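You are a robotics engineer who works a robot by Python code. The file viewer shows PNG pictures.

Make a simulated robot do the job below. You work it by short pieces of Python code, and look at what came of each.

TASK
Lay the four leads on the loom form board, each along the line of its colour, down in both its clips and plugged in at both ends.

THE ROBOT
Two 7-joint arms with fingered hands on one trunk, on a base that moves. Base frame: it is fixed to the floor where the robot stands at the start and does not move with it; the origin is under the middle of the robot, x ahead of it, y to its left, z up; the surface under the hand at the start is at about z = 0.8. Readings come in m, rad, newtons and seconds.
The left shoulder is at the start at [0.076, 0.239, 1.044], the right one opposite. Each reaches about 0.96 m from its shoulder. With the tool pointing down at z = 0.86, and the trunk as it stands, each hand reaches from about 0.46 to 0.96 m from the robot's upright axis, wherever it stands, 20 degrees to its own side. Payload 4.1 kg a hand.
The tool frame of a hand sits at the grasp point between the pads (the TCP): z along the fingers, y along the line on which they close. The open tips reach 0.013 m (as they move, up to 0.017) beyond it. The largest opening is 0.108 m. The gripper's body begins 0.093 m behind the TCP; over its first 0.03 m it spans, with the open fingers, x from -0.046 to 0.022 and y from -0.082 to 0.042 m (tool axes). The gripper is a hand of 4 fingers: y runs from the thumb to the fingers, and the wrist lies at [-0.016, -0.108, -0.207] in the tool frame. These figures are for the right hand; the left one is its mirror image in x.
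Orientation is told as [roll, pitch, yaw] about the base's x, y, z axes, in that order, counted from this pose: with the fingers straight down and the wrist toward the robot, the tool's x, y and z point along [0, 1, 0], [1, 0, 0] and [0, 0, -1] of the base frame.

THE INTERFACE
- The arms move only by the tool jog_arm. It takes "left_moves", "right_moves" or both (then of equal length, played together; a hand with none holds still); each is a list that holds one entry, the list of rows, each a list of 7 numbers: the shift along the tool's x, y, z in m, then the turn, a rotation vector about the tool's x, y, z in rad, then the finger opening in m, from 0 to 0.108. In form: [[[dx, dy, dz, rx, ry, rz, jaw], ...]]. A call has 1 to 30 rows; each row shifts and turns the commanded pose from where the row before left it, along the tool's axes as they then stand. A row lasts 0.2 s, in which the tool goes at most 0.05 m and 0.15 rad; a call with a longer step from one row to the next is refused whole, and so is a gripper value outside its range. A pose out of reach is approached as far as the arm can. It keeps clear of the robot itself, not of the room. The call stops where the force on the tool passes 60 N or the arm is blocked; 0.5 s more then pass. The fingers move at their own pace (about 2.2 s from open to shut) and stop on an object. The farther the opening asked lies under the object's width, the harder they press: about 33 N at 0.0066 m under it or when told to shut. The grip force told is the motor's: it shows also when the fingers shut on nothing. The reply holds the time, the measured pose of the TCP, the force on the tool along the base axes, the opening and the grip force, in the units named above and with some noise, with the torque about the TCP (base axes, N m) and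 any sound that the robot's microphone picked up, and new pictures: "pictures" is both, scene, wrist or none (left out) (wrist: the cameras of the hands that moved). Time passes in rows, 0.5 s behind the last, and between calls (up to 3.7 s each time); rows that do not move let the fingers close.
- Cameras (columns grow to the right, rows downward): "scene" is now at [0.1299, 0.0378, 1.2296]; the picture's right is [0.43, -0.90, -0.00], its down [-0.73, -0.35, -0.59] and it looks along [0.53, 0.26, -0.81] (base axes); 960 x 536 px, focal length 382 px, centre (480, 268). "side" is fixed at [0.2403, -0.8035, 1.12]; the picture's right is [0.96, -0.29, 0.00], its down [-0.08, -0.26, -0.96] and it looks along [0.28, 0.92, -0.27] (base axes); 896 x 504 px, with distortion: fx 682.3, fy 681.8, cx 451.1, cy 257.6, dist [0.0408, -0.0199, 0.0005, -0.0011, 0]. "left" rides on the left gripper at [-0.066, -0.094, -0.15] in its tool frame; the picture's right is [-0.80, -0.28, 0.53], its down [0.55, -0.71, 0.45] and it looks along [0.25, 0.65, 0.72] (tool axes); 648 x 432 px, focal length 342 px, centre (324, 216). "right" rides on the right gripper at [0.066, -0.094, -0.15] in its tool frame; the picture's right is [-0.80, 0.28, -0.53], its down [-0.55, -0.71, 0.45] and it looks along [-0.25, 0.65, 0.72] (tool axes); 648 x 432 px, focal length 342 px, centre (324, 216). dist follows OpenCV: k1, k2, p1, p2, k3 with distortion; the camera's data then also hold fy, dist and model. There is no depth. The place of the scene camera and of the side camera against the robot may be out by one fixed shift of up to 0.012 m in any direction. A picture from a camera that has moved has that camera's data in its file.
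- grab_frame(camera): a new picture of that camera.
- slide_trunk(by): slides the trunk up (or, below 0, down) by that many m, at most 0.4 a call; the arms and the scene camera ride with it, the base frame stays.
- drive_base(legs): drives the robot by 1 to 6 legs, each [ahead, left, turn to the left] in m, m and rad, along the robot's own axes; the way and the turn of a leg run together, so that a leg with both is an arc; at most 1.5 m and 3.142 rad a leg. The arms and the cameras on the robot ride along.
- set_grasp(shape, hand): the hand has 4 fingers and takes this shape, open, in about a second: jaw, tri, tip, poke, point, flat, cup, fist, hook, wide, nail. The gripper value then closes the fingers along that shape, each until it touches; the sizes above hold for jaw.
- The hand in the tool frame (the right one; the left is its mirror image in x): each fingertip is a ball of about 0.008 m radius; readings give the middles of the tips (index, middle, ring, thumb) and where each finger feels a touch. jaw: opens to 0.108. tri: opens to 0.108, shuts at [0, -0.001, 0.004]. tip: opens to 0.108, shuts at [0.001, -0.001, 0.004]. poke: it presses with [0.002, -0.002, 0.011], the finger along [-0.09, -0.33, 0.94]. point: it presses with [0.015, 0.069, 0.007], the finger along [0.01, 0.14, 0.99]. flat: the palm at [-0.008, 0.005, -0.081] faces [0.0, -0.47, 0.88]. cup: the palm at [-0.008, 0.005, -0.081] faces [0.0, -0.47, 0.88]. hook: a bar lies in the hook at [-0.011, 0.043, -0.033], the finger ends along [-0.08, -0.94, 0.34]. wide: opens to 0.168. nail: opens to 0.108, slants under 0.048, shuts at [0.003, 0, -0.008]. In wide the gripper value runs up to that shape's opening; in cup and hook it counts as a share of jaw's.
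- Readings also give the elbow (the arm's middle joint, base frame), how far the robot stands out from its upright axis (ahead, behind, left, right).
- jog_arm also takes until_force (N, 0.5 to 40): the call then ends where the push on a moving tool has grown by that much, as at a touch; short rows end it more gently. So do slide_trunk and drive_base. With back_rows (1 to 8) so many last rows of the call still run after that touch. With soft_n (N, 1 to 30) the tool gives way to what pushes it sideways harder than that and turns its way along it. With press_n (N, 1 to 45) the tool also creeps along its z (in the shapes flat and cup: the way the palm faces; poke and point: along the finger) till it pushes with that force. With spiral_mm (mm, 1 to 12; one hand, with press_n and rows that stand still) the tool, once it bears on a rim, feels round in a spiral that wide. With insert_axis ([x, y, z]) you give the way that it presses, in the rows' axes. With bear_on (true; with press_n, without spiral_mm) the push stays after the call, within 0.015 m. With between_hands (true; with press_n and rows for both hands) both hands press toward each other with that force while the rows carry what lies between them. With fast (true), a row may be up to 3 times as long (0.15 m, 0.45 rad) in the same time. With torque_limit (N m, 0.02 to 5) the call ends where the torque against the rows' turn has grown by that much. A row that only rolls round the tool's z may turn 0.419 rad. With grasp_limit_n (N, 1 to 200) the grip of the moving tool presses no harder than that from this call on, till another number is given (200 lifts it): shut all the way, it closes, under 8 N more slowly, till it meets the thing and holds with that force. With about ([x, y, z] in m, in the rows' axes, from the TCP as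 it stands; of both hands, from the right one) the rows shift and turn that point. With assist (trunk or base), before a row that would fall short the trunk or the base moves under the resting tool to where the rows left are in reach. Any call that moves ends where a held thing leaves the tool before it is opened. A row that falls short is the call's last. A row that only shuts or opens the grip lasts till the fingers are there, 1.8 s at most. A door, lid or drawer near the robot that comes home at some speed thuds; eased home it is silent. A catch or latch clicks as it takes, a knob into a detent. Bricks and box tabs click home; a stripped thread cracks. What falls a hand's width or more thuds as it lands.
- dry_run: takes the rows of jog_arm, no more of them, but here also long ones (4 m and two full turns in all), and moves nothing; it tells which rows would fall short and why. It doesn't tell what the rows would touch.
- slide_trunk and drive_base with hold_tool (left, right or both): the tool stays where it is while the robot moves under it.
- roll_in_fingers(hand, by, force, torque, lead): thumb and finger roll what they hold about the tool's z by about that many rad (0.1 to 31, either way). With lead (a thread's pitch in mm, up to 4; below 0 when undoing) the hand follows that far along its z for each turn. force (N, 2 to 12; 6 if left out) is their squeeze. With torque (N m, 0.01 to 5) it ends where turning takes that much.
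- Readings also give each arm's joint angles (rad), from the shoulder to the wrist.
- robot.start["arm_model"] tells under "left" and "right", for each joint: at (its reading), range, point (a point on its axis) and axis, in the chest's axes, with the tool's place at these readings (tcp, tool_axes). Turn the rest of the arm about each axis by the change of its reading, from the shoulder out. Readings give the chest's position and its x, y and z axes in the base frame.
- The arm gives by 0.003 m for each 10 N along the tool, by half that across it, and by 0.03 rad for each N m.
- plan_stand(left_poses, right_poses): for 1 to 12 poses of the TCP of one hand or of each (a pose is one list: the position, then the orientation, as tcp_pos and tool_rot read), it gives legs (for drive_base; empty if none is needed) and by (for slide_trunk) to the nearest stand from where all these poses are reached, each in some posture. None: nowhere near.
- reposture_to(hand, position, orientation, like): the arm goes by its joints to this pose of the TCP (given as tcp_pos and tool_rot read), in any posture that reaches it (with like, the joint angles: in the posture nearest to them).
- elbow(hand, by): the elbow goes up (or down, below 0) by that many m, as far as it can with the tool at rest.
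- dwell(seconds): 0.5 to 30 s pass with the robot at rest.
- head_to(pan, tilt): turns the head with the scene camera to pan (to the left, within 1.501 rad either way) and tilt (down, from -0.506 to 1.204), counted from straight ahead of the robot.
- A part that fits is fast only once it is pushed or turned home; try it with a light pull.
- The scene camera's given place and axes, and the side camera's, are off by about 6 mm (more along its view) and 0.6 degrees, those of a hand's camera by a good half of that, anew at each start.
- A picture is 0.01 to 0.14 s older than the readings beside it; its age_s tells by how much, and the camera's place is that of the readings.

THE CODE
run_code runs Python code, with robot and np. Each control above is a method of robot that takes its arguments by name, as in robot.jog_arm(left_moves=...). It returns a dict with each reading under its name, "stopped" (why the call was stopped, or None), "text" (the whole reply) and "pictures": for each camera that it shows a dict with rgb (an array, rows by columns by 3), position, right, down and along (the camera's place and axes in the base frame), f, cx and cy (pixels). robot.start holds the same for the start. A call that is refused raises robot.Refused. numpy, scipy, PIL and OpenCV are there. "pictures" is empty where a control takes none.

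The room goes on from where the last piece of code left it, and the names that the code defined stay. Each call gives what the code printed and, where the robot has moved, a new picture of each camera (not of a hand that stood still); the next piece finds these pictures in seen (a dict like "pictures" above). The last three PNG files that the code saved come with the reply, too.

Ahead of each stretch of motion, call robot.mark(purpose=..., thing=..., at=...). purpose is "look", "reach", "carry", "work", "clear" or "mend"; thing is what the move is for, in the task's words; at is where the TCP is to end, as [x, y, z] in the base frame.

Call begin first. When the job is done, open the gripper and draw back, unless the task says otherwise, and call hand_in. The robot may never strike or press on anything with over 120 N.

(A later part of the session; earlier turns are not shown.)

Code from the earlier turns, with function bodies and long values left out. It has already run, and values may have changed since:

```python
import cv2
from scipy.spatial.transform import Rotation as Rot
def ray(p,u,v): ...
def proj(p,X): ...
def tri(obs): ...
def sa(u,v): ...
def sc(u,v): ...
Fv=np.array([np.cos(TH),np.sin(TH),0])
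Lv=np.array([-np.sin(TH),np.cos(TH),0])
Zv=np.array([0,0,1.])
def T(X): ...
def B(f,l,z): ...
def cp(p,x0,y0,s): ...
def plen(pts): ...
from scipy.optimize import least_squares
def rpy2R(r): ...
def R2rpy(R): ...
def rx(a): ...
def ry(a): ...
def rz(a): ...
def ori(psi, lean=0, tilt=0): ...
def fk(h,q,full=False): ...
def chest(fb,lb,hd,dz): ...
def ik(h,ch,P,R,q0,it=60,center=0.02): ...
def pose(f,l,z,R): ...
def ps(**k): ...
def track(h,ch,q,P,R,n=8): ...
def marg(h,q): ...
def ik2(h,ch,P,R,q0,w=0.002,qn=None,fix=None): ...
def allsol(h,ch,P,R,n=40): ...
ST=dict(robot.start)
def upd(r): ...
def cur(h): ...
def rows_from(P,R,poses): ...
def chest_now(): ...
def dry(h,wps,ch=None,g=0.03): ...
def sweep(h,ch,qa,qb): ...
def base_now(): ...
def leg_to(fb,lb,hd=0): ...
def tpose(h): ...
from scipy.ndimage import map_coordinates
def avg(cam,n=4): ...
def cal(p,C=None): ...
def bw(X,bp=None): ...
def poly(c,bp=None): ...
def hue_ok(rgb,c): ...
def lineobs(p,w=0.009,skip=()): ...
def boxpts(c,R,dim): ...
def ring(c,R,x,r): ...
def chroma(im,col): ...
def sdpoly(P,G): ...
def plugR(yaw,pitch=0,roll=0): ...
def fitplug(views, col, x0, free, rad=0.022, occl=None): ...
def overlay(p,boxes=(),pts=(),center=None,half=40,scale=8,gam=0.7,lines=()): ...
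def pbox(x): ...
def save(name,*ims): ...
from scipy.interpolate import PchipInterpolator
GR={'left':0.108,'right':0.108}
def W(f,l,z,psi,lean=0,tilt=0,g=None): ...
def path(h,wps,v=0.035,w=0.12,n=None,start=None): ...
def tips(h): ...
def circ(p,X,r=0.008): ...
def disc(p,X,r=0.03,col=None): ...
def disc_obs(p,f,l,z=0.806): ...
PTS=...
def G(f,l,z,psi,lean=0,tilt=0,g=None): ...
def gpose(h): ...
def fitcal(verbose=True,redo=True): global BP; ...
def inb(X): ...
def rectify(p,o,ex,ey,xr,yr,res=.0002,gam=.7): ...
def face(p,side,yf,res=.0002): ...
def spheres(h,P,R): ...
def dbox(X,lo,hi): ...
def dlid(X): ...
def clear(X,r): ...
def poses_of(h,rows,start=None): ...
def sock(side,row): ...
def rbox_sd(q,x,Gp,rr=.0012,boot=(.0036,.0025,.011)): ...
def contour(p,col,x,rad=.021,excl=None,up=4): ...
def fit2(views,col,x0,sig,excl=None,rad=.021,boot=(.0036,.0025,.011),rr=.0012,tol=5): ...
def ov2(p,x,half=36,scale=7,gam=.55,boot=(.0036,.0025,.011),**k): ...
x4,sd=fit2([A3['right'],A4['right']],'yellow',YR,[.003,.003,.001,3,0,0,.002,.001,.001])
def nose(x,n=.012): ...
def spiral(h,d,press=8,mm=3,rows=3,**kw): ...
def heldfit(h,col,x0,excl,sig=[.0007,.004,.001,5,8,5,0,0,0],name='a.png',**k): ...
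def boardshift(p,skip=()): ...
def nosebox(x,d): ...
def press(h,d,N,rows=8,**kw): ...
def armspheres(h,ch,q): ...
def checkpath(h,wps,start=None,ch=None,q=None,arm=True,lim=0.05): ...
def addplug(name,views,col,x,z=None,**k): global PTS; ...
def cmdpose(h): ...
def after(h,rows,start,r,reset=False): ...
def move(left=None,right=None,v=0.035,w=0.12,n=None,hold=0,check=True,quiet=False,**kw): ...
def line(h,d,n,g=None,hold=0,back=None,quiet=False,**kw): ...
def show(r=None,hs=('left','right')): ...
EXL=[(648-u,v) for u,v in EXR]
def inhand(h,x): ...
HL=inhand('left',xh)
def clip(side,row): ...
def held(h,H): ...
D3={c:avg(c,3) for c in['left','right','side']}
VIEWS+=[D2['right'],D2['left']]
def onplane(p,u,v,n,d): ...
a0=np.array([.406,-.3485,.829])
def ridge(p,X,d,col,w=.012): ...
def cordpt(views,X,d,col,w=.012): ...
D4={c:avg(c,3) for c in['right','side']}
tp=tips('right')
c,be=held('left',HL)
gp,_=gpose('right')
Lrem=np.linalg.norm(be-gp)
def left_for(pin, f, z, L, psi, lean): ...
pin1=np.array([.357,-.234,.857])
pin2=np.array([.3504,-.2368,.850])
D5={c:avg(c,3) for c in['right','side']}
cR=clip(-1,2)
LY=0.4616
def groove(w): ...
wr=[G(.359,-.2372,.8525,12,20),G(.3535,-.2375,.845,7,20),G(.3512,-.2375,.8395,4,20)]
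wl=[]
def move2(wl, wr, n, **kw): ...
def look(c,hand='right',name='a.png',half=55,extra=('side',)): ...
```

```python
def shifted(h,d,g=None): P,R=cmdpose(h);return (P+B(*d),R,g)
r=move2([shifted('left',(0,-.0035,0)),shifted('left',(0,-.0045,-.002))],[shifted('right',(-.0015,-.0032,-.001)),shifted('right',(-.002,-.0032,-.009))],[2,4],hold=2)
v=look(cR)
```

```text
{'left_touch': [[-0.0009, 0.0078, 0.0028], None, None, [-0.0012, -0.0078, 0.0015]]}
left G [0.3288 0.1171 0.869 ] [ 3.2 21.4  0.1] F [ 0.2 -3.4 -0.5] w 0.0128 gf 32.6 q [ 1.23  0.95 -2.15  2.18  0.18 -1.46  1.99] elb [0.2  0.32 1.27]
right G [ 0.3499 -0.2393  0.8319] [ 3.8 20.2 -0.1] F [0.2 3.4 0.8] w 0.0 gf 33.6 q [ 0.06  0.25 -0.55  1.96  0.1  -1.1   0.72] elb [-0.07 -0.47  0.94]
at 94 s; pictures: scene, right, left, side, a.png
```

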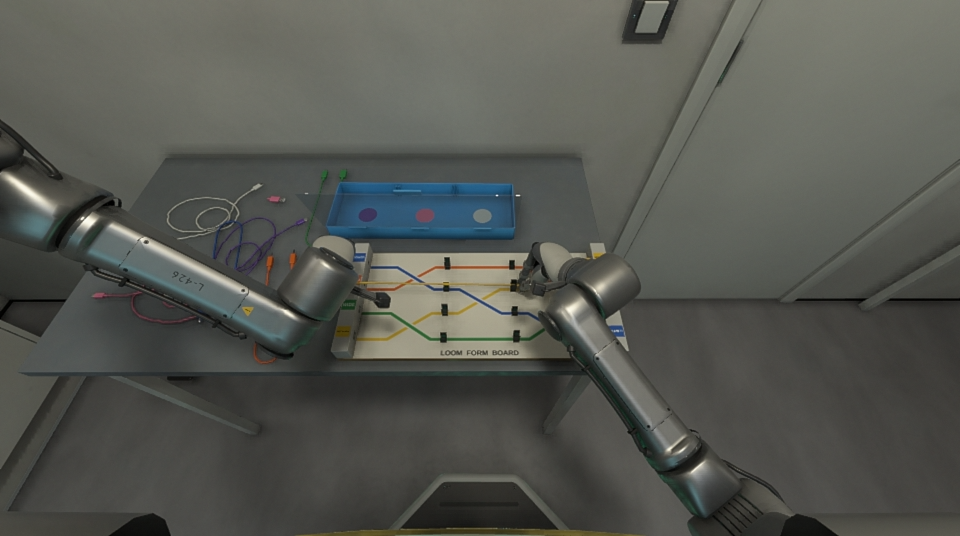

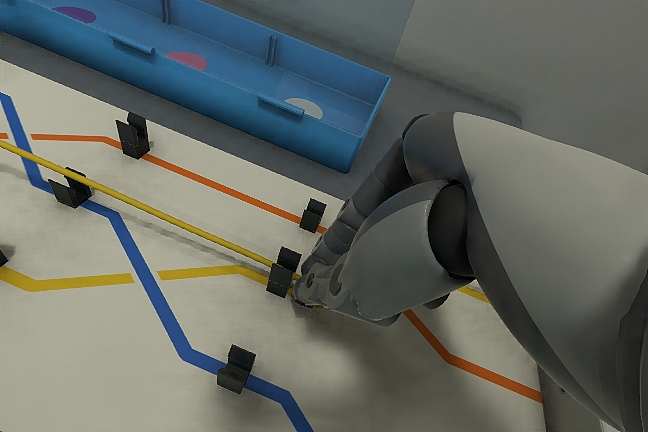

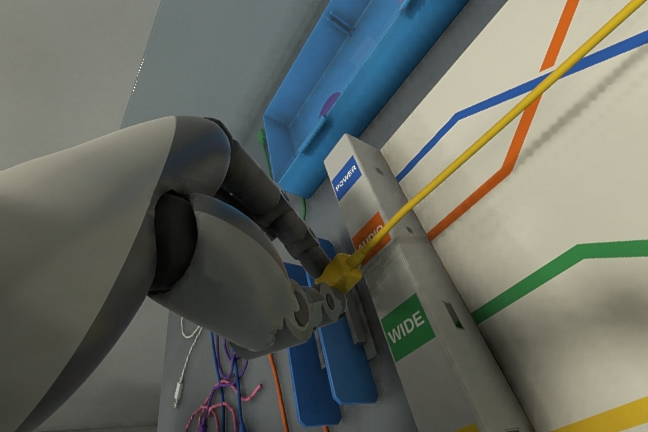

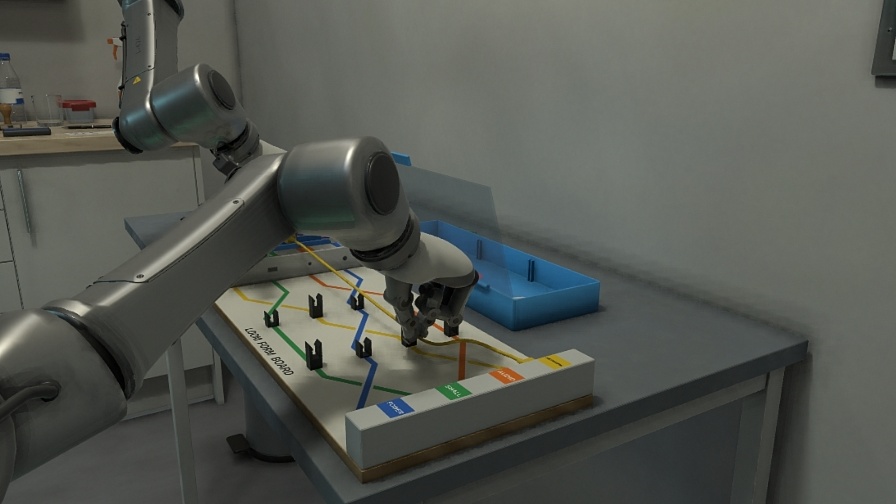

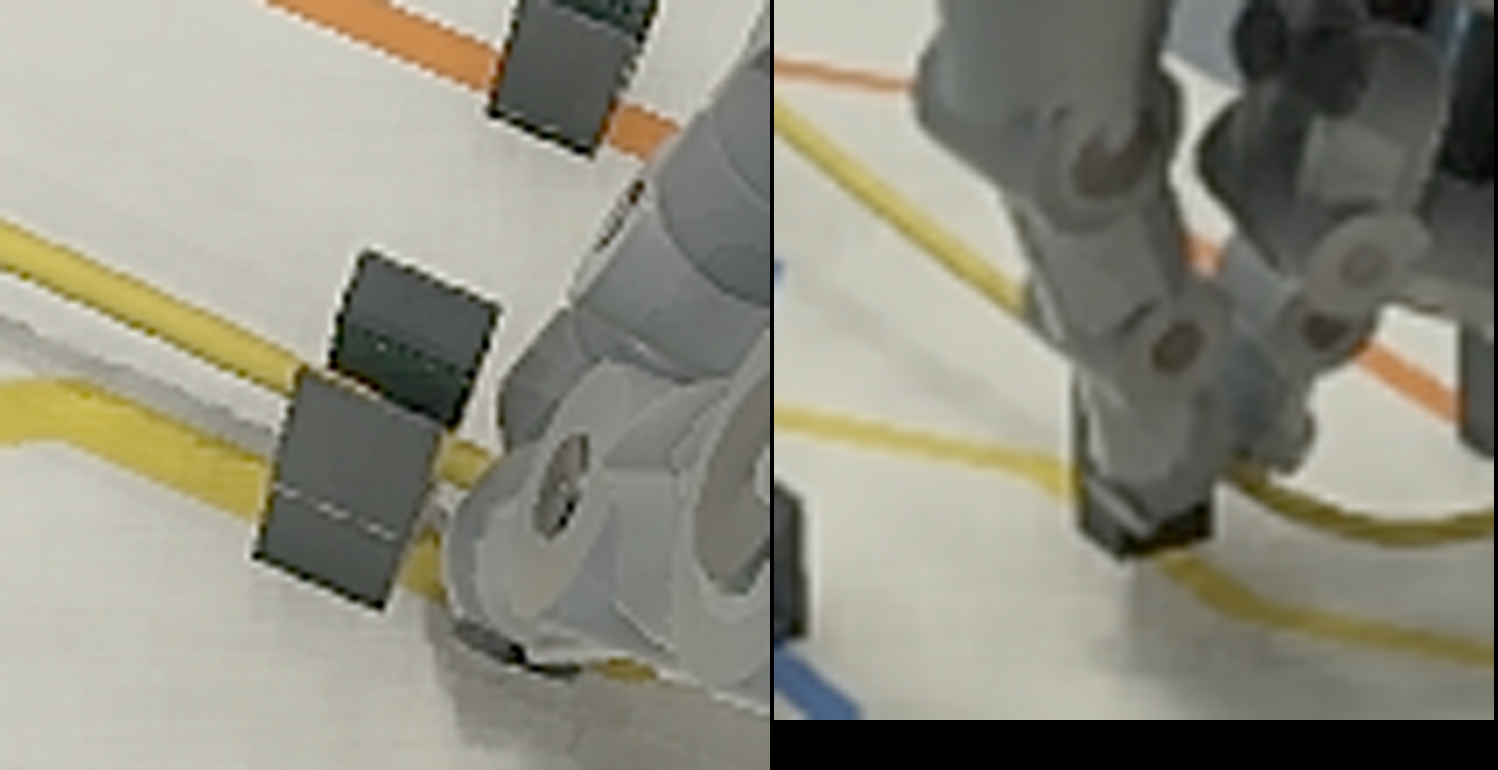

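```python
r=move2([shifted('left',(0,-.003,-.002))],[shifted('right',(0,0,-.005))],[3])
r=line('right',(0,0,0),1,g=.014,quiet=True)
cL=clip(1,1);pinR=np.array([.3504,-.2204,.830])
wl=[shifted('left',(0,-.0005,0)),left_for(pinR,.285,.885,.308,8,24),left_for(pinR,.240,.895,.3085,12,26)]
wr=[G(.350,-.241,.856,4,20,g=.016),G(.33,-.18,.885,12,24),G(.305,-.105,.885,18,26)]
checkpath('right',wr)
r=move2(wl,wr,[3,4,5],hold=2)
E1={c:avg(c,3) for c in['right','left','side']}
c,be=held('left',HL)
for t in(.3,.38,.45,.5):
    X=pinR+(be-pinR)*t;print(t,X,cordpt([E1['right'],E1['side']],X-[0,0,.003],be-pinR,'yellow',.008))
save('a.png',overlay(E1['side'],center=B(*cR)+[0,0,.02],half=70,scale=6,gam=.55),cv2.resize(E1['left']['rgb'][230:320,280:380],None,fx=7,fy=7,interpolation=cv2.INTER_CUBIC))
```

```text
{'left_touch': [[-0.0009, 0.0069, 0.0035], None, None, [0.0003, -0.0079, 0.0031]]}
left G [0.3303 0.114  0.8669] [ 3.3 21.4  0.2] F [-0.3 -0.7 -0.1] w 0.0133 gf 14.8 q [ 1.23  0.94 -2.14  2.18  0.18 -1.47  1.99] elb [0.2  0.32 1.27]
right G [ 0.3501 -0.2399  0.8262] [ 4.1 20.2 -0.1] F [-0.7 -0.6  1. ] w 0.0 gf 14.7 q [ 0.06  0.25 -0.55  1.95  0.09 -1.09  0.72] elb [-0.07 -0.47  0.94]
right 8 rows; clearance {} q [ 0.15  0.14 -0.71  2.03  0.18 -1.21  0.7 ]
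{'left_touch': [[-0.0008, 0.0062, 0.0026], None, None, [0.0006, -0.0077, 0.0031]]}
left G [0.241  0.0866 0.8953] [12.1 26.2  0.1] F [-0.1 -0.   0.1] w 0.0137 gf 15.3 q [ 1.17  0.81 -2.09  2.41  0.36 -1.92  2.15] elb [0.21 0.29 1.23]
right G [ 0.3023 -0.1068  0.8845] [17.9 25.8  0.1] F [-0.1  0.2 -0.2] w 0.0147 gf 0.0 q [ 0.18  0.22 -0.78  2.05  0.17 -1.18  0.8 ] elb [-0.03 -0.45  0.94]
0.3 [ 0.319  -0.135   0.8481] None
0.38 [ 0.3107 -0.1122  0.853 ] None
0.45 [ 0.3033 -0.0922  0.8572] [ 0.2946 -0.0969  0.8613]
0.5 [ 0.2981 -0.078   0.8602] [ 0.2864 -0.0846  0.8682]
at 106 s; pictures: scene, right, left, side, a.png
```

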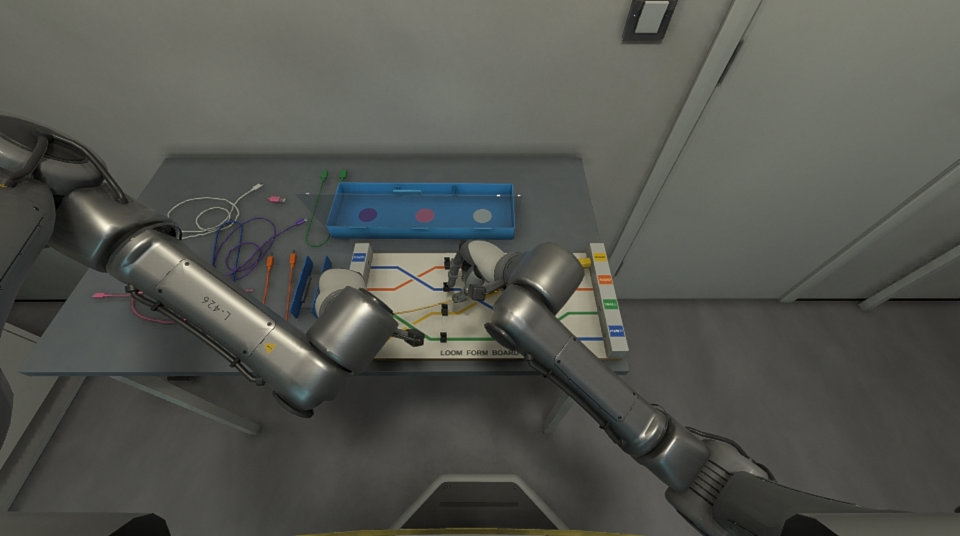

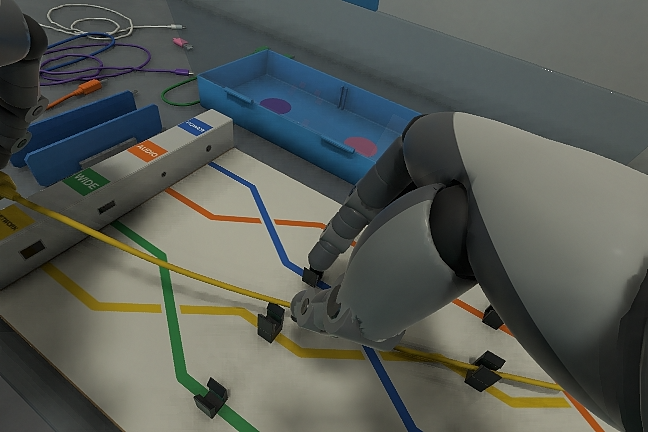

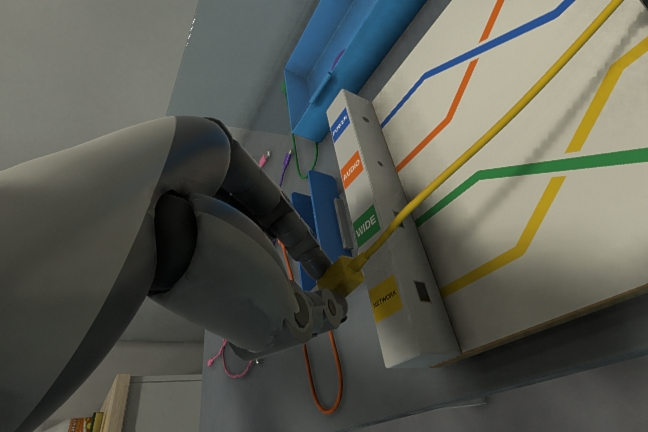

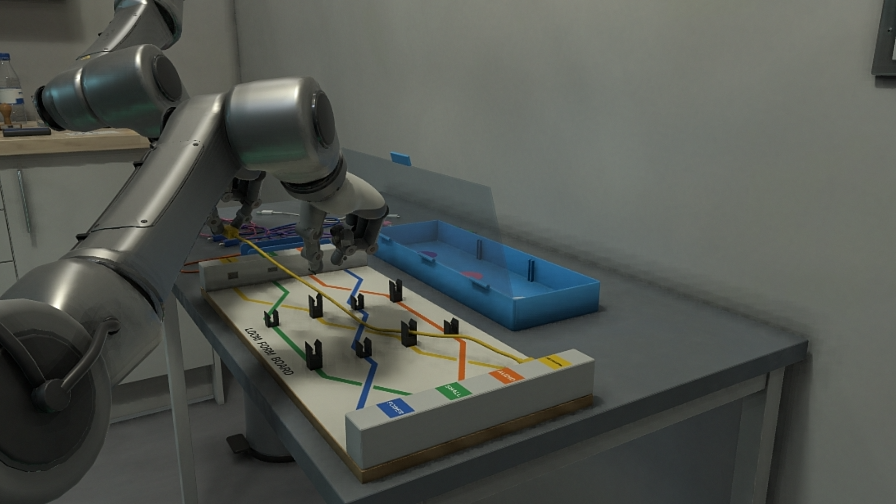

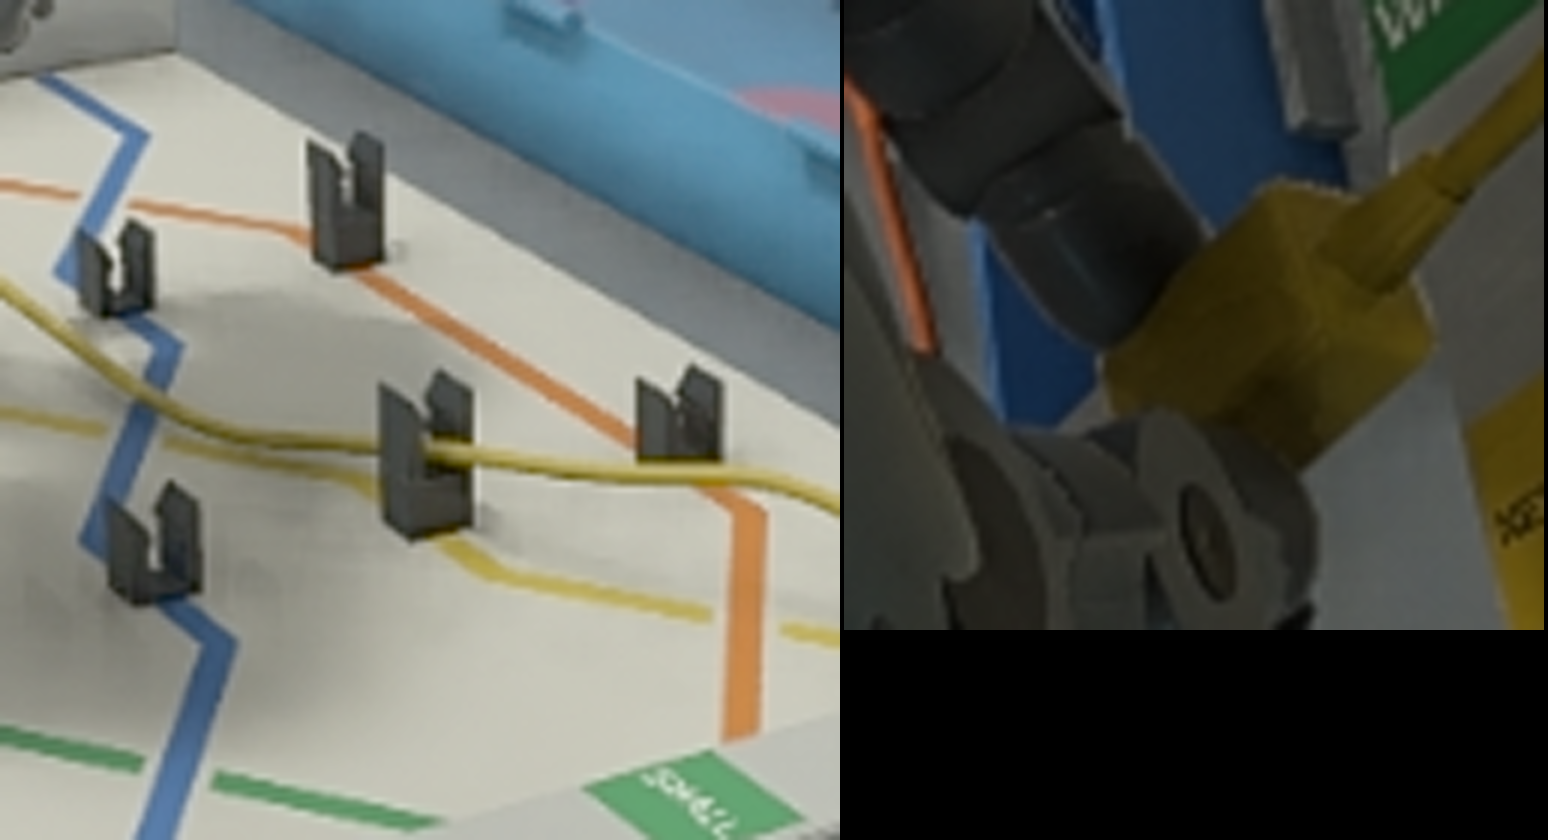

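```python
from scipy.interpolate import splprep,splev
def trace(p,pts,col,w=4,step=3):
    pts=np.array(pts,float);s=np.r_[0,np.cumsum(np.linalg.norm(np.diff(pts,axis=0),axis=1))];sp=PchipInterpolator(s,pts);ch=chroma(p['rgb'],col);out=[]
    for t in np.arange(0,s[-1],step):
        c=sp(t);d=sp(t,1);d/=np.linalg.norm(d);n=np.array([-d[1],d[0]]);k=np.linspace(-w,w,33)
        pr=map_coordinates(ch,[c[1]+k*n[1],c[0]+k*n[0]],order=1);pr=np.clip(pr-(pr.min()+pr.max())/2,0,None)
        if pr.max()>.06: out.append(c+n*(k*pr).sum()/pr.sum())
    return np.array(out)
def fitcord(obs,init,K=7):
    # cord as f(l), z(l) splines between init's ends; obs = [(picture, image points)]
    from scipy.interpolate import CubicSpline
    init=np.array(init);o=np.argsort(init[:,1]);init=init[o];ls=np.linspace(init[0,1],init[-1,1],K);x0=np.r_[np.interp(ls,init[:,1],init[:,0]),np.interp(ls,init[:,1],init[:,2])];ld=np.linspace(ls[0]-.01,ls[-1]+.01,120);Q=[cal(p) for p,_ in obs]
    def curve(x,l): return np.stack([CubicSpline(ls,x[:K],bc_type='natural')(l),l,CubicSpline(ls,x[K:],bc_type='natural')(l)],-1)
    def f(x):
        C=curve(x,ld);Cw=C[:,:1]*Fv+C[:,1:2]*Lv+C[:,2:]*Zv;res=[]
        for q,(p,G_) in zip(Q,obs):
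            uv=proj(q,Cw);i=np.clip(np.argmin(((G_[:,None]-uv[None])**2).sum(2),1),1,118);t=uv[i+1]-uv[i-1];t/=np.linalg.norm(t,axis=1)[:,None];e=G_-uv[i];res.append(e[:,0]*t[:,1]-e[:,1]*t[:,0])
        return np.concatenate(res+[np.diff(x[:K],2)*60,np.diff(x[K:],2)*60,(x-x0)*10])
    s=least_squares(f,x0,x_scale=.001,loss='soft_l1');print('cord fit rms',np.sqrt(np.mean(s.fun**2)));return lambda l:curve(s.x,np.array(l,float))
ts=trace(E1['side'],[(243,240),(260,252),(290,272),(310,286),(330,301),(345,314),(360,324),(380,331),(400,332)],'yellow',3.5)
tr=np.vstack([trace(E1['right'],[(22,202),(100,237),(160,264),(220,285),(286,304)],'yellow',6),trace(E1['right'],[(440,358),(472,367)],'yellow',5)])
tl=trace(E1['left'],[(372,251),(420,200),(480,143),(560,65),(612,6)],'yellow',8)
cv=fitcord([(E1['side'],ts),(E1['right'],tr),(E1['left'],tl)],[pinR,be],8);ll=np.linspace(-.22,.05,10);print(cv(ll))
ld=np.linspace(-.2204,.06,200);C=cv(ld);sl=np.r_[0,np.cumsum(np.linalg.norm(np.diff(C,axis=0),axis=1))];print('len',sl[-1],'at s=.14',cv(np.interp(.14,sl,ld)))
Cw=[np.array([B(*x) for x in C])]
E1['left']['excl']=EXL;gp,_=gpose('left')
xh,sd=fit2([E1['left'],E1['right'],E1['side']],'yellow',[gp[0]+.001,gp[1]-.004,gp[2]-.002,102,-5,0,*x4[6:9]],[.0015,.003,.002,6,10,10,0,0,0],tol=3);print(xh[:6],sd[:6],xh[:3]-gp)
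save('a.png',overlay(E1['side'],center=B(.3,-.09,.85),half=110,scale=3,lines=Cw),overlay(E1['right'],center=B(.3,-.09,.85),half=220,scale=2,lines=Cw))
save('b.png',ov2(E1['left'],xh),ov2(E1['side'],xh,half=21,scale=12),ov2(E1['right'],xh))
```

```text
cord fit rms 0.3001687690357008
[[ 0.3484 -0.22    0.8281]
 [ 0.343  -0.19    0.8182]
 [ 0.3404 -0.16    0.8099]
 [ 0.332  -0.13    0.8138]
 [ 0.3124 -0.1     0.8326]
 [ 0.2928 -0.07    0.8492]
 [ 0.2767 -0.04    0.8614]
 [ 0.2637 -0.01    0.8732]
 [ 0.253   0.02    0.8845]
 [ 0.2454  0.05    0.8882]]
len 0.3221709889273532 at s=.14 [ 0.3106 -0.0974  0.8343]
[ 0.2414  0.0826  0.8928 99.74   -6.2082  1.9241] [0.0003 0.001  0.0006 0.9467 0.9867 3.0119] [ 0.0004 -0.0041 -0.0025]
at 106 s; pictures: a.png, b.png
```

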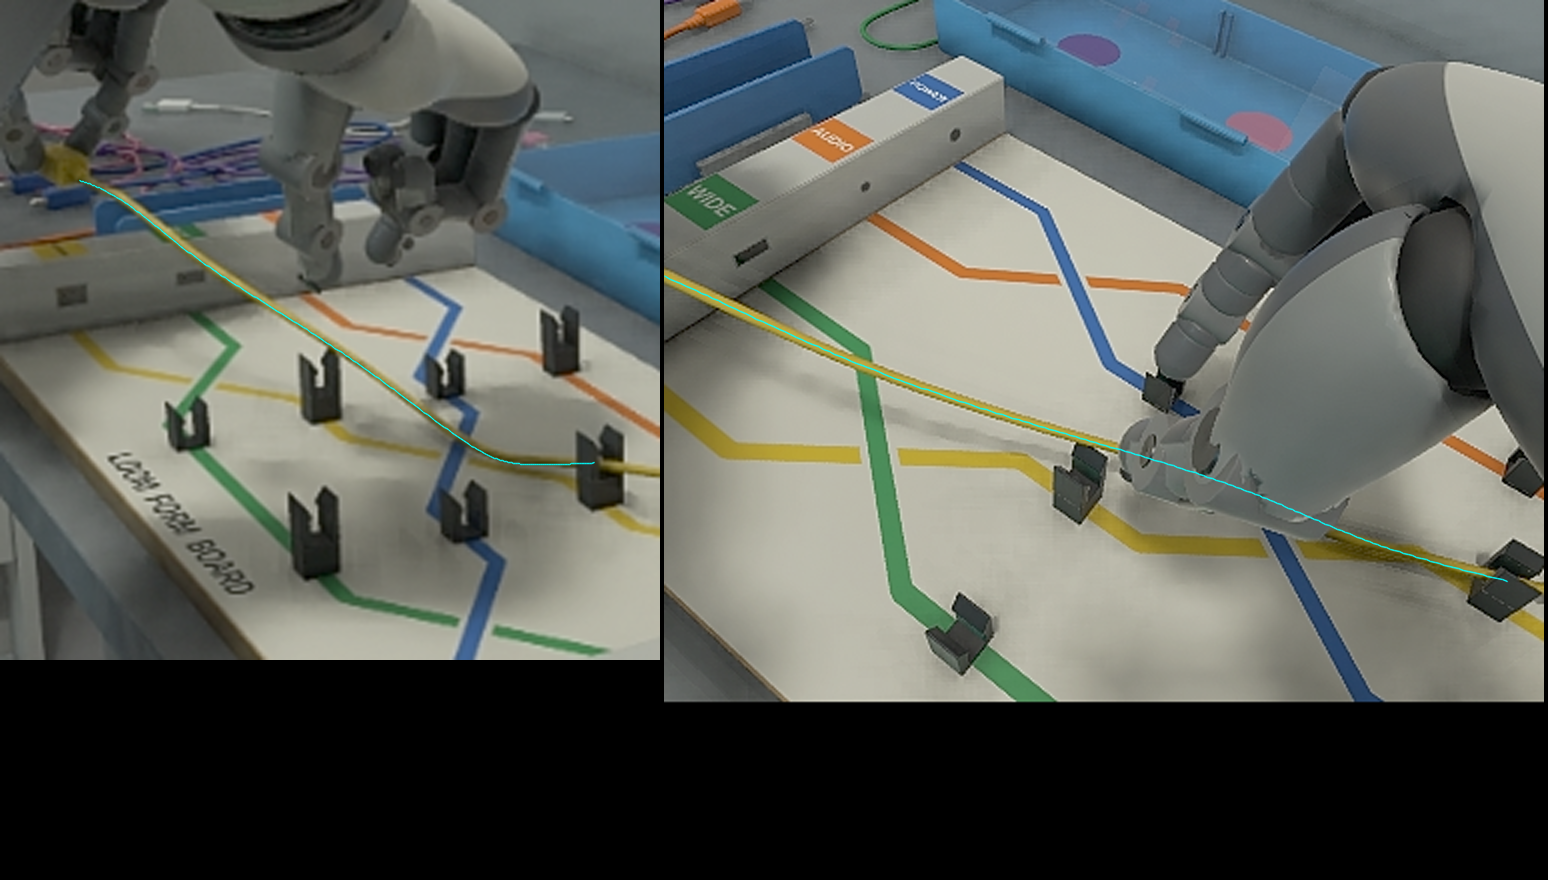

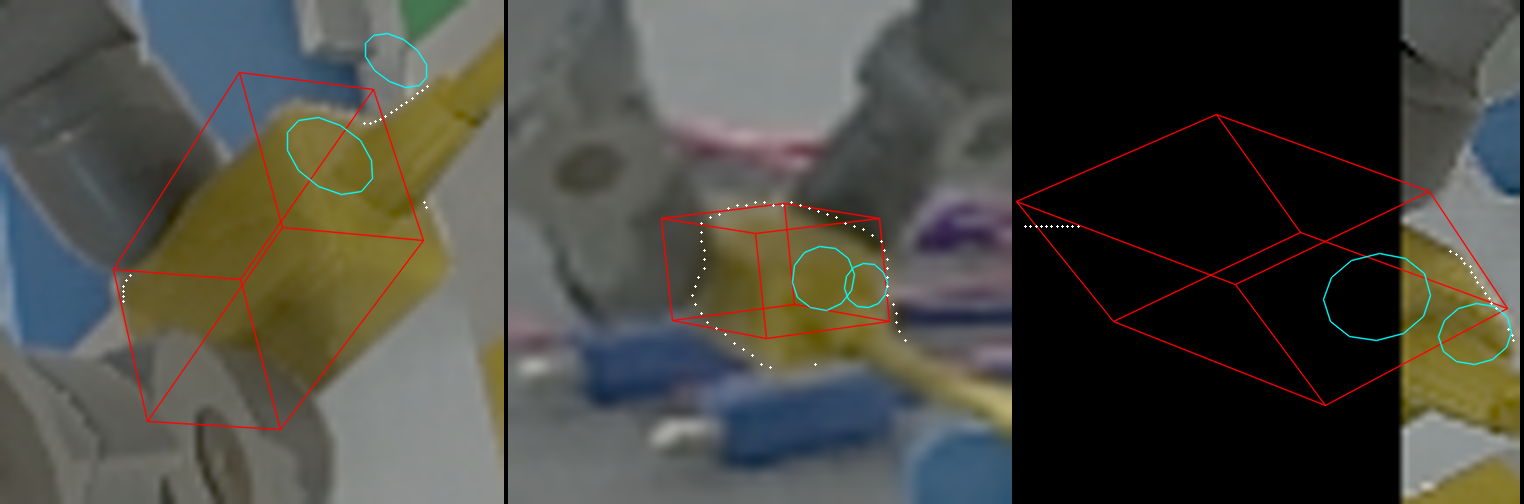

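```python
def contour(p,col,x,rad=.021,excl=None,up=4,thr=None):
    q=cal(p);c=B(*x[:3]);uv=proj(q,c);k=q['f']*rad/((c-q['position'])@q['along']);x0,y0=int(uv[0]-k-4),int(uv[1]-k-4);n=int(2*k+8)
    im=cv2.copyMakeBorder(p['rgb'],200,200,200,200,cv2.BORDER_REPLICATE)[y0+200:y0+200+n,x0+200:x0+200+n]
    ch=cv2.resize(chroma(im,col).astype(np.float32),None,fx=up,fy=up,interpolation=cv2.INTER_CUBIC)
    hi=np.median(ch[ch>np.percentile(ch,97)*.55]);m=(ch>hi*.52).astype(np.uint8)
    cs=np.vstack([c_[:,0] for c_ in cv2.findContours(m,cv2.RETR_EXTERNAL,cv2.CHAIN_APPROX_NONE)[0]])[::3]
    Gp=(cs+.5)/up-.5+[x0,y0];H_,W_=p['rgb'].shape[:2];Gp=Gp[(np.linalg.norm(Gp-uv,axis=1)<k)&(Gp[:,0]>1)&(Gp[:,1]>1)&(Gp[:,0]<W_-2)&(Gp[:,1]<H_-2)]
    if excl is not None and len(Gp): Gp=Gp[[cv2.pointPolygonTest(np.float32(excl),(float(a),float(b)),False)<0 for a,b in Gp]]
    return Gp
E1['left']['excl']=[(300,270),(316,277),(322,287),(336,288),(344,296),(346,330),(300,330)];E1['side']['excl']=[(210,215),(227,222),(226,234),(210,240)]
x=np.array([gp[0]+.001,gp[1]-.007,gp[2]-.005,102,8,0,*x4[6:9]])
for tol in(7,3):
    x,sd=fit2([E1['left'],E1['side'],E1['right']],'yellow',x,[.002,.003,.002,6,10,10,0,0,0],tol=tol);print(x[:6],sd[:6],x[:3]-gp)
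xh=x;save('b.png',ov2(E1['left'],xh),ov2(E1['side'],xh,half=21,scale=12),ov2(E1['right'],xh));HL=inhand('left',xh);print(HL[0]);print(held('left',HL))
```

```text
[ 0.2418  0.0843  0.8892 97.9471  6.1307 -0.6635] [0.0003 0.0005 0.0004 0.9162 1.2739 2.9398] [ 0.0008 -0.0024 -0.0061]
[ 0.242   0.0859  0.8888 97.274   4.4497 -5.6909] [0.0003 0.0004 0.0004 1.1522 1.5025 2.2277] [ 0.001  -0.0008 -0.0066]
[-0.0038  0.0004  0.0095]
(array([0.242 , 0.0859, 0.8888]), array([0.2449, 0.0626, 0.8869]))
at 106 s; pictures: b.png
```

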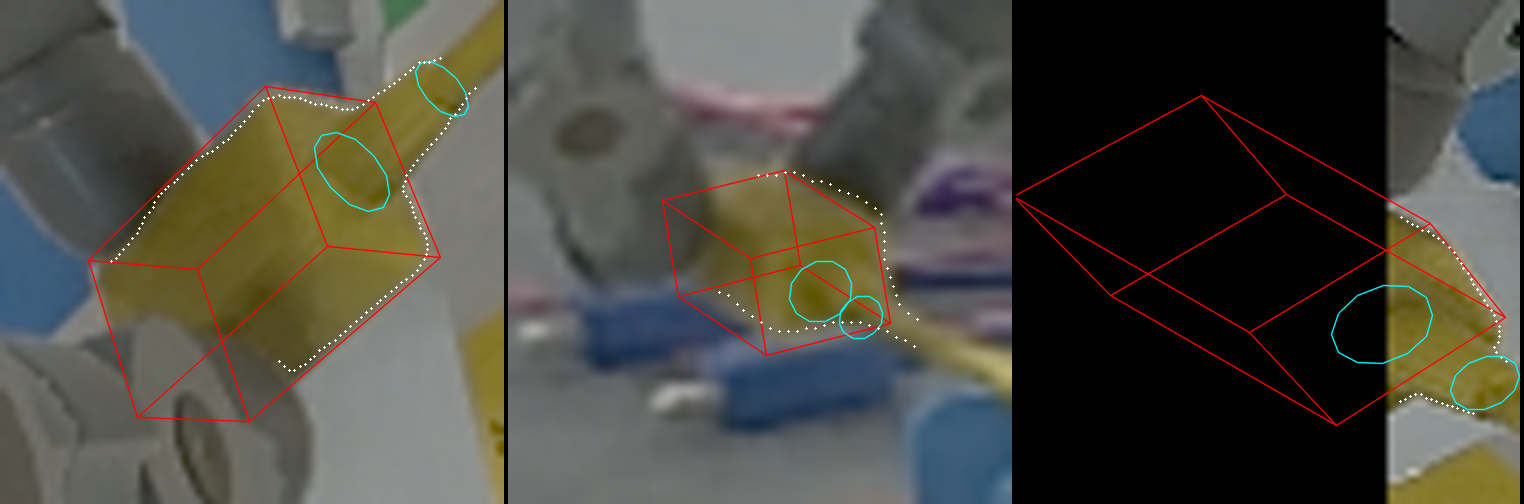

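```python
for v_ in VIEWS: v_['keep']=True
new=[D3['left'],D4['right'],E1['left'],E1['right']]
for p_ in new: p_['skip']=('yellow',);p_['keep']=False
VIEWS+=new
def sockobs(p,side,row):
    q=cal(p);s=sock(side,row);res=.0002;yf=side*.2323-.0008;X=B(*s);uv=proj(q,X);H_,W_=p['rgb'].shape[:2]
    if (X-q['position'])@q['along']<.05 or not(12<uv[0]<W_-12 and 12<uv[1]<H_-12) or side*(inb(q['position'])[1]-yf)>-.04: return None
    x0=(row-1.5)*.055;a=rectify(p,[x0,yf,.0172],[1,0,0],[0,0,1],(-.012,.012),(-.009,.009),res,1).astype(float);g=a.mean(2)
    if (a.max(2)-a.min(2)).max()>32: return None
    bg=np.median(np.c_[g[:,:6],g[:,-6:]],1)[:,None];d=1-g/bg
    if d.max()<.3: return None
    m=d>np.percentile(d[d>d.max()*.4],50)*.5;k,lab,st,ce=cv2.connectedComponentsWithStats(m.astype(np.uint8));i=1+np.argmax(st[1:,4]);x,y,w,h=st[i,:4]
    if x<2 or y<2 or x+w>m.shape[1]-2 or y+h>m.shape[0]-2: return None
    c=ce[i]*res-[.012,.009];return proj(q,bw([x0+c[0],yf,.0172+c[1]])),c,(w*res,h*res)
def addsocks():
    global PTS
    PTS=[t for t in PTS if not t[0].startswith('s')]
    for side in(1,-1):
        for row in range(4):
            oo=[(p,o) for p in VIEWS for o in [sockobs(p,side,row)] if o is not None]
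            if len(oo)>1: PTS+=[('s%+d_%d'%(side,row),p,*o[0]) for p,o in oo]
addsocks();LM=fitcal()
for k,X in LM.items():
    if k[0]=='s': print(k,T(X),inb(X),[t[1]['cam'][0:2] for t in PTS if t[0]==k])
x=np.array([gp[0]+.001,gp[1]-.005,gp[2]-.0045,100,6,0,*x4[6:9]])
for tol in(6,3): x,sd=fit2([E1['left'],E1['side'],E1['right']],'yellow',x,[.002,.003,.002,6,10,10,0,0,0],tol=tol)
print(x[:6],x[:3]-gp);xh=x;save('b.png',ov2(E1['left'],xh),ov2(E1['side'],xh,half=21,scale=12))
```

```text
n/res [(310, 0.05), (290, 0.04), (259, 0.04), (188, 0.04), (127, 0.05), (44, 0.07), (45, 0.1), (15, 0.06), (298, 0.04), (8, 0.09), (81, 0.06), (103, 0.06), (40, 0.06), (36, 0.07), (87, 0.06), (68, 0.07), (87, 0.07)]
BP [ 0.3226 -0.1528  0.8122  0.0023  0.0546  0.175   0.0681  0.026 ] sd [0.0003 0.0003 0.0003 0.0008]
scene [0.001  0.0053 0.0116 0.0062 0.0024 0.0001]
side [-0.0022  0.0062 -0.0023 -0.0045  0.0029 -0.0021]
left [ 0.0021  0.0011  0.0037 -0.0051  0.0037 -0.0015]
right [-0.0002  0.0041 -0.0007  0.0035  0.0059  0.0051]
pt rms 0.28 max 2.87 pv max [0.0006 0.0008 0.0006 0.0012 0.0013 0.0009]
s+1_0 [0.2396 0.0789 0.83  ] [-0.0825  0.2319  0.0178] ['si', 'si', 'sc', 'le', 'le', 'le', 'ri']
s+1_1 [0.2946 0.0791 0.8299] [-0.0275  0.232   0.0176] ['sc', 'sc', 'si', 'si', 'sc', 'le', 'le', 'ri']
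s+1_2 [0.3496 0.079  0.83  ] [0.0276 0.2318 0.0178] ['sc', 'si', 'si', 'sc', 'le', 'ri']
s+1_3 [0.4047 0.0792 0.83  ] [0.0826 0.2319 0.0178] ['sc', 'si', 'ri', 'si', 'sc', 'sc', 'ri', 'le', 'le', 'ri', 'le', 'ri']
s-1_0 [ 0.2405 -0.3848  0.8303] [-0.0826 -0.2318  0.018 ] ['sc', 'sc', 'sc', 'sc', 'sc']
s-1_1 [ 0.2954 -0.3843  0.8307] [-0.0277 -0.2314  0.0185] ['sc', 'sc', 'sc', 'sc']
s-1_2 [ 0.3506 -0.3844  0.8303] [ 0.0275 -0.2316  0.0181] ['sc', 'sc', 'sc', 'sc']
[ 0.2415  0.0834  0.8898 96.4352  2.9783 -6.0661] [ 0.0005 -0.0032 -0.0055]
at 106 s; pictures: b.png
```

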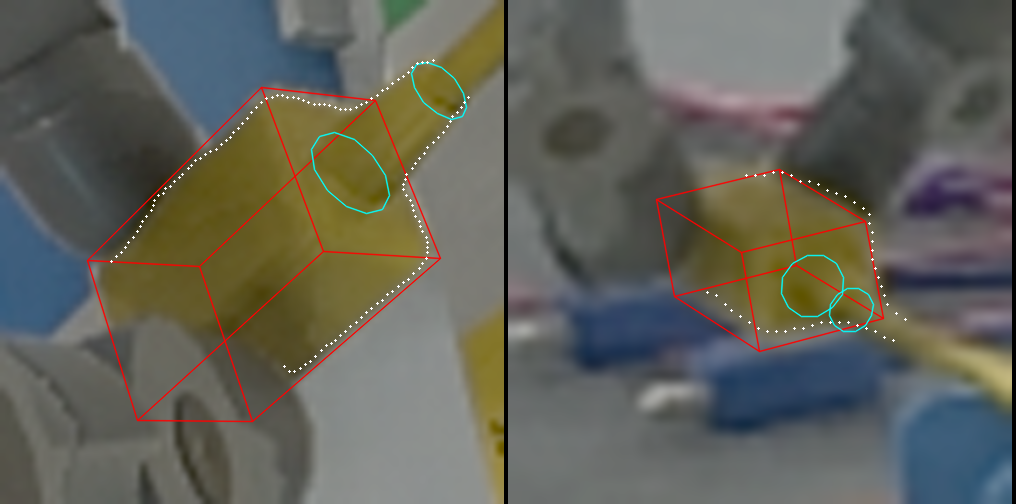

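```python
def sock(side,row): return T(bw([(row-1.5)*.055,side*.2319,.0179]))
HL=inhand('left',xh);pinR=np.array([.3504,-.2208,.831])
r=move(left=[left_for(pinR,.262,.922,.3135,10,28)],v=.012,hold=1)
E2={c:avg(c,3) for c in['right','left','side']};c,be=held('left',HL)
def autotrace(p,C,col,w,hide=None):
    uv=proj(cal(p),np.array([B(*x) for x in C]));H_,W_=p['rgb'].shape[:2];uv=uv[(uv[:,0]>8)&(uv[:,1]>8)&(uv[:,0]<W_-8)&(uv[:,1]<H_-8)];t=trace(p,uv,col,w);return trace(p,t[::6],col,w*.6)
tt=np.linspace(.12,.95,30)[:,None];C0=pinR+(be-pinR)*tt-np.array([0,0,1])*(.04*tt*(1-tt))
ob=[(E2['side'],autotrace(E2['side'],C0,'yellow',7)),(E2['right'],autotrace(E2['right'],C0[13:],'yellow',16)),(E2['left'],autotrace(E2['left'],C0,'yellow',18))]
cv=fitcord(ob,[pinR,be],6);ld=np.linspace(-.2208,be[1],200);C=cv(ld);sl=np.r_[0,np.cumsum(np.linalg.norm(np.diff(C,axis=0),axis=1))];print('len',sl[-1],'at s=.14',cv(np.interp([.13,.14,.15],sl,ld)))
Cw=[np.array([B(*x) for x in C])]
save('a.png',overlay(E2['side'],center=B(.3,-.09,.85),half=110,scale=3,lines=Cw),overlay(E2['right'],center=B(.3,-.09,.85),half=165,scale=2,lines=Cw))
```

```text
{'left_touch': [[-0.0012, 0.007, 0.0037], None, None, [0.0, -0.0077, 0.0026]]}
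left G [0.2626 0.0947 0.9224] [10.2 28.   0.1] F [ 0.9 -0.9 -0.6] w 0.0137 gf 14.8 q [ 1.24  0.86 -2.08  2.42  0.4  -1.89  2.08] elb [0.22 0.29 1.26]
cord fit rms 0.7927278475476163
len 0.32499613388446735 at s=.14 [[ 0.3177 -0.1029  0.8502]
 [ 0.3145 -0.0944  0.8544]
 [ 0.311  -0.086   0.8586]]
at 107 s; pictures: scene, left, side, a.png
```

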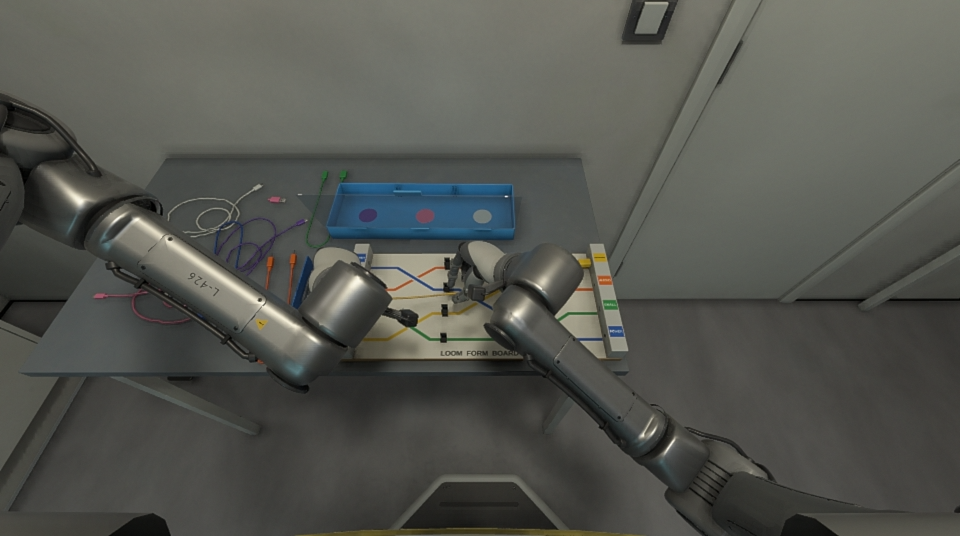

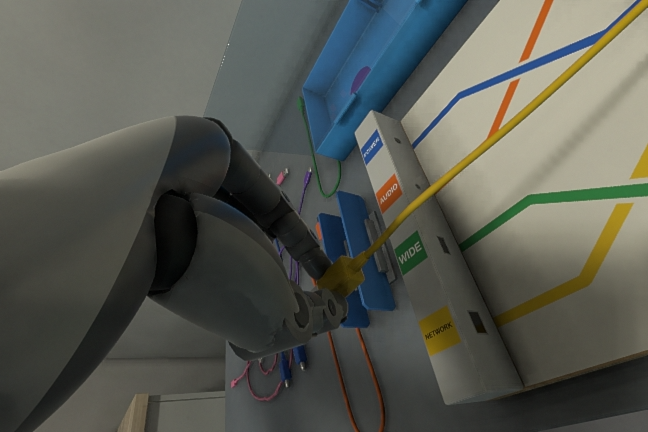

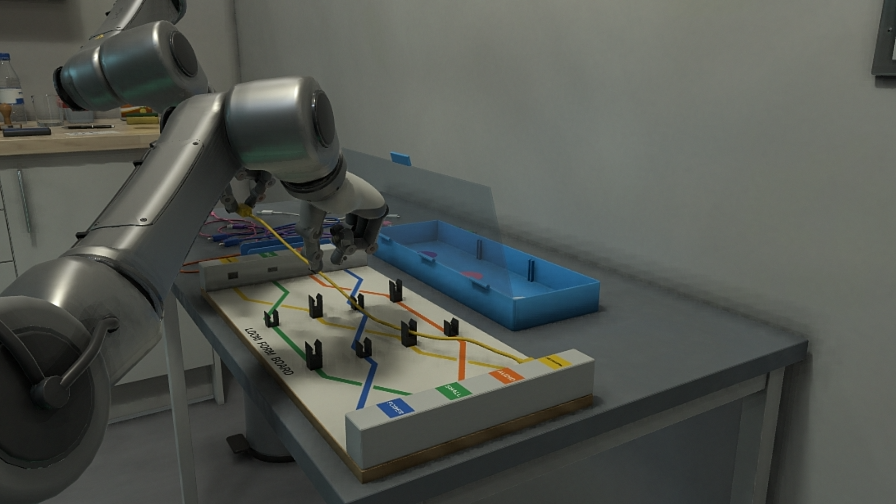

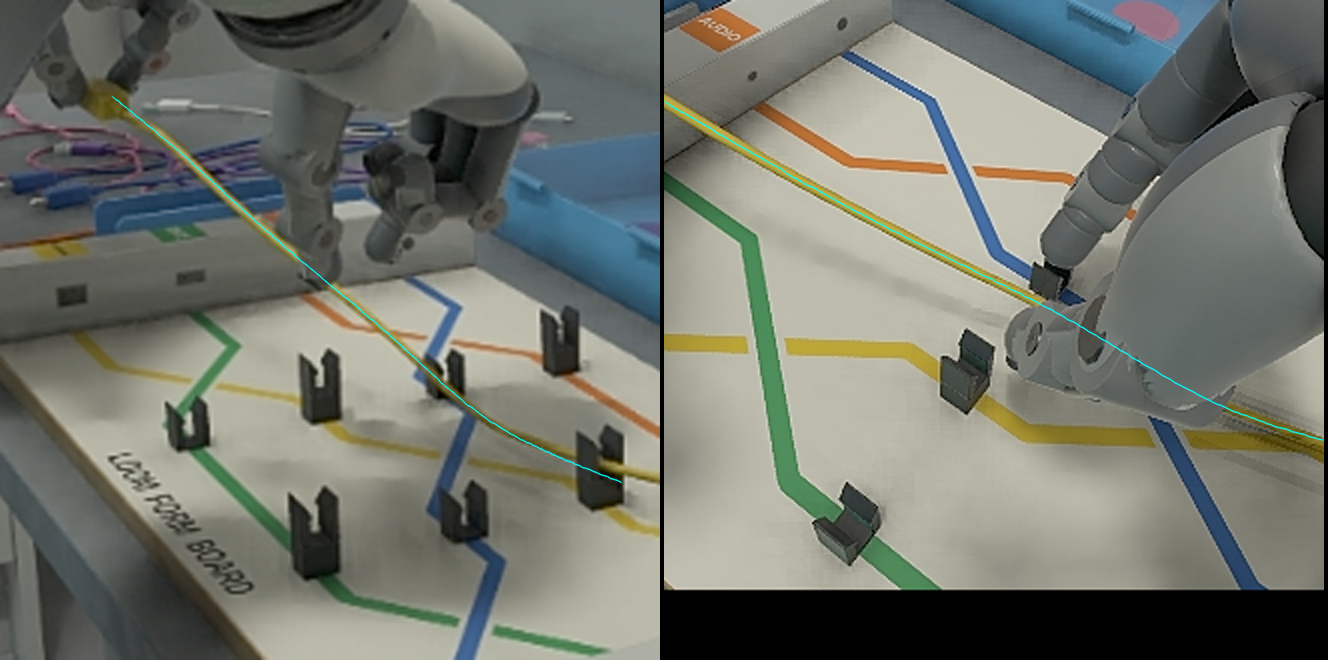

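```python
pp=cv(-.092);Lrem=sl[-1]-np.interp(-.092,ld,sl);print(pp,Lrem)
r=move(right=[G(pp[0]-.001,pp[1]-.003,pp[2]+.012,18,25),G(pp[0],pp[1],pp[2]+.0005,18,25)],v=.015,hold=1)
r=line('right',(0,0,0),1,g=0.0,quiet=True)
pins=[np.array(x) for x in([.307,-.102,.855],[.2965,-.1038,.851],[.2952,-.1038,.8435])]
wr=[G(*p_,psi,24) for p_,psi in zip(pins,(14,8,6))]
wl=[left_for(p_,f,z,Lrem-.002,psi,lean) for p_,(f,z,psi,lean) in zip(pins,[(.268,.905,9,26),(.276,.880,8,22),(.28,.868,8,20)])]
r=move2(wl,wr,[3,3,2],hold=2);v=look(cL)
```

```text
[ 0.3135 -0.092   0.8556] 0.18213717990256958
{'left_touch': [[-0.0012, 0.0075, 0.0027], None, None, [-0.0001, -0.0083, 0.0031]]}
right G [ 0.3149 -0.0921  0.8558] [18.  24.9  0.2] F [ 0.   0.  -0.7] w 0.0147 gf 0.0 q [ 0.22  0.24 -0.84  1.94  0.14 -1.09  0.86] elb [-0.01 -0.45  0.95]
{'left_touch': [[-0.0013, 0.0068, 0.0029], None, None, [-0.0011, -0.0088, 0.0031]]}
left G [0.2803 0.1034 0.8681] [ 8.2 20.3  0.2] F [-0.1 -0.3 -0.4] w 0.0135 gf 14.8 q [ 1.17  0.91 -2.13  2.29  0.19 -1.65  2.09] elb [0.19 0.32 1.25]
right G [ 0.2959 -0.104   0.8445] [ 5.9 24.  -0.2] F [-0.1  0.1 -0. ] w 0.0 gf 32.8 q [ 0.14  0.22 -0.91  1.96 -0.12 -1.13  1.1 ] elb [-0.04 -0.45  0.94]
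at 115 s; pictures: scene, right, left, side, a.png
```

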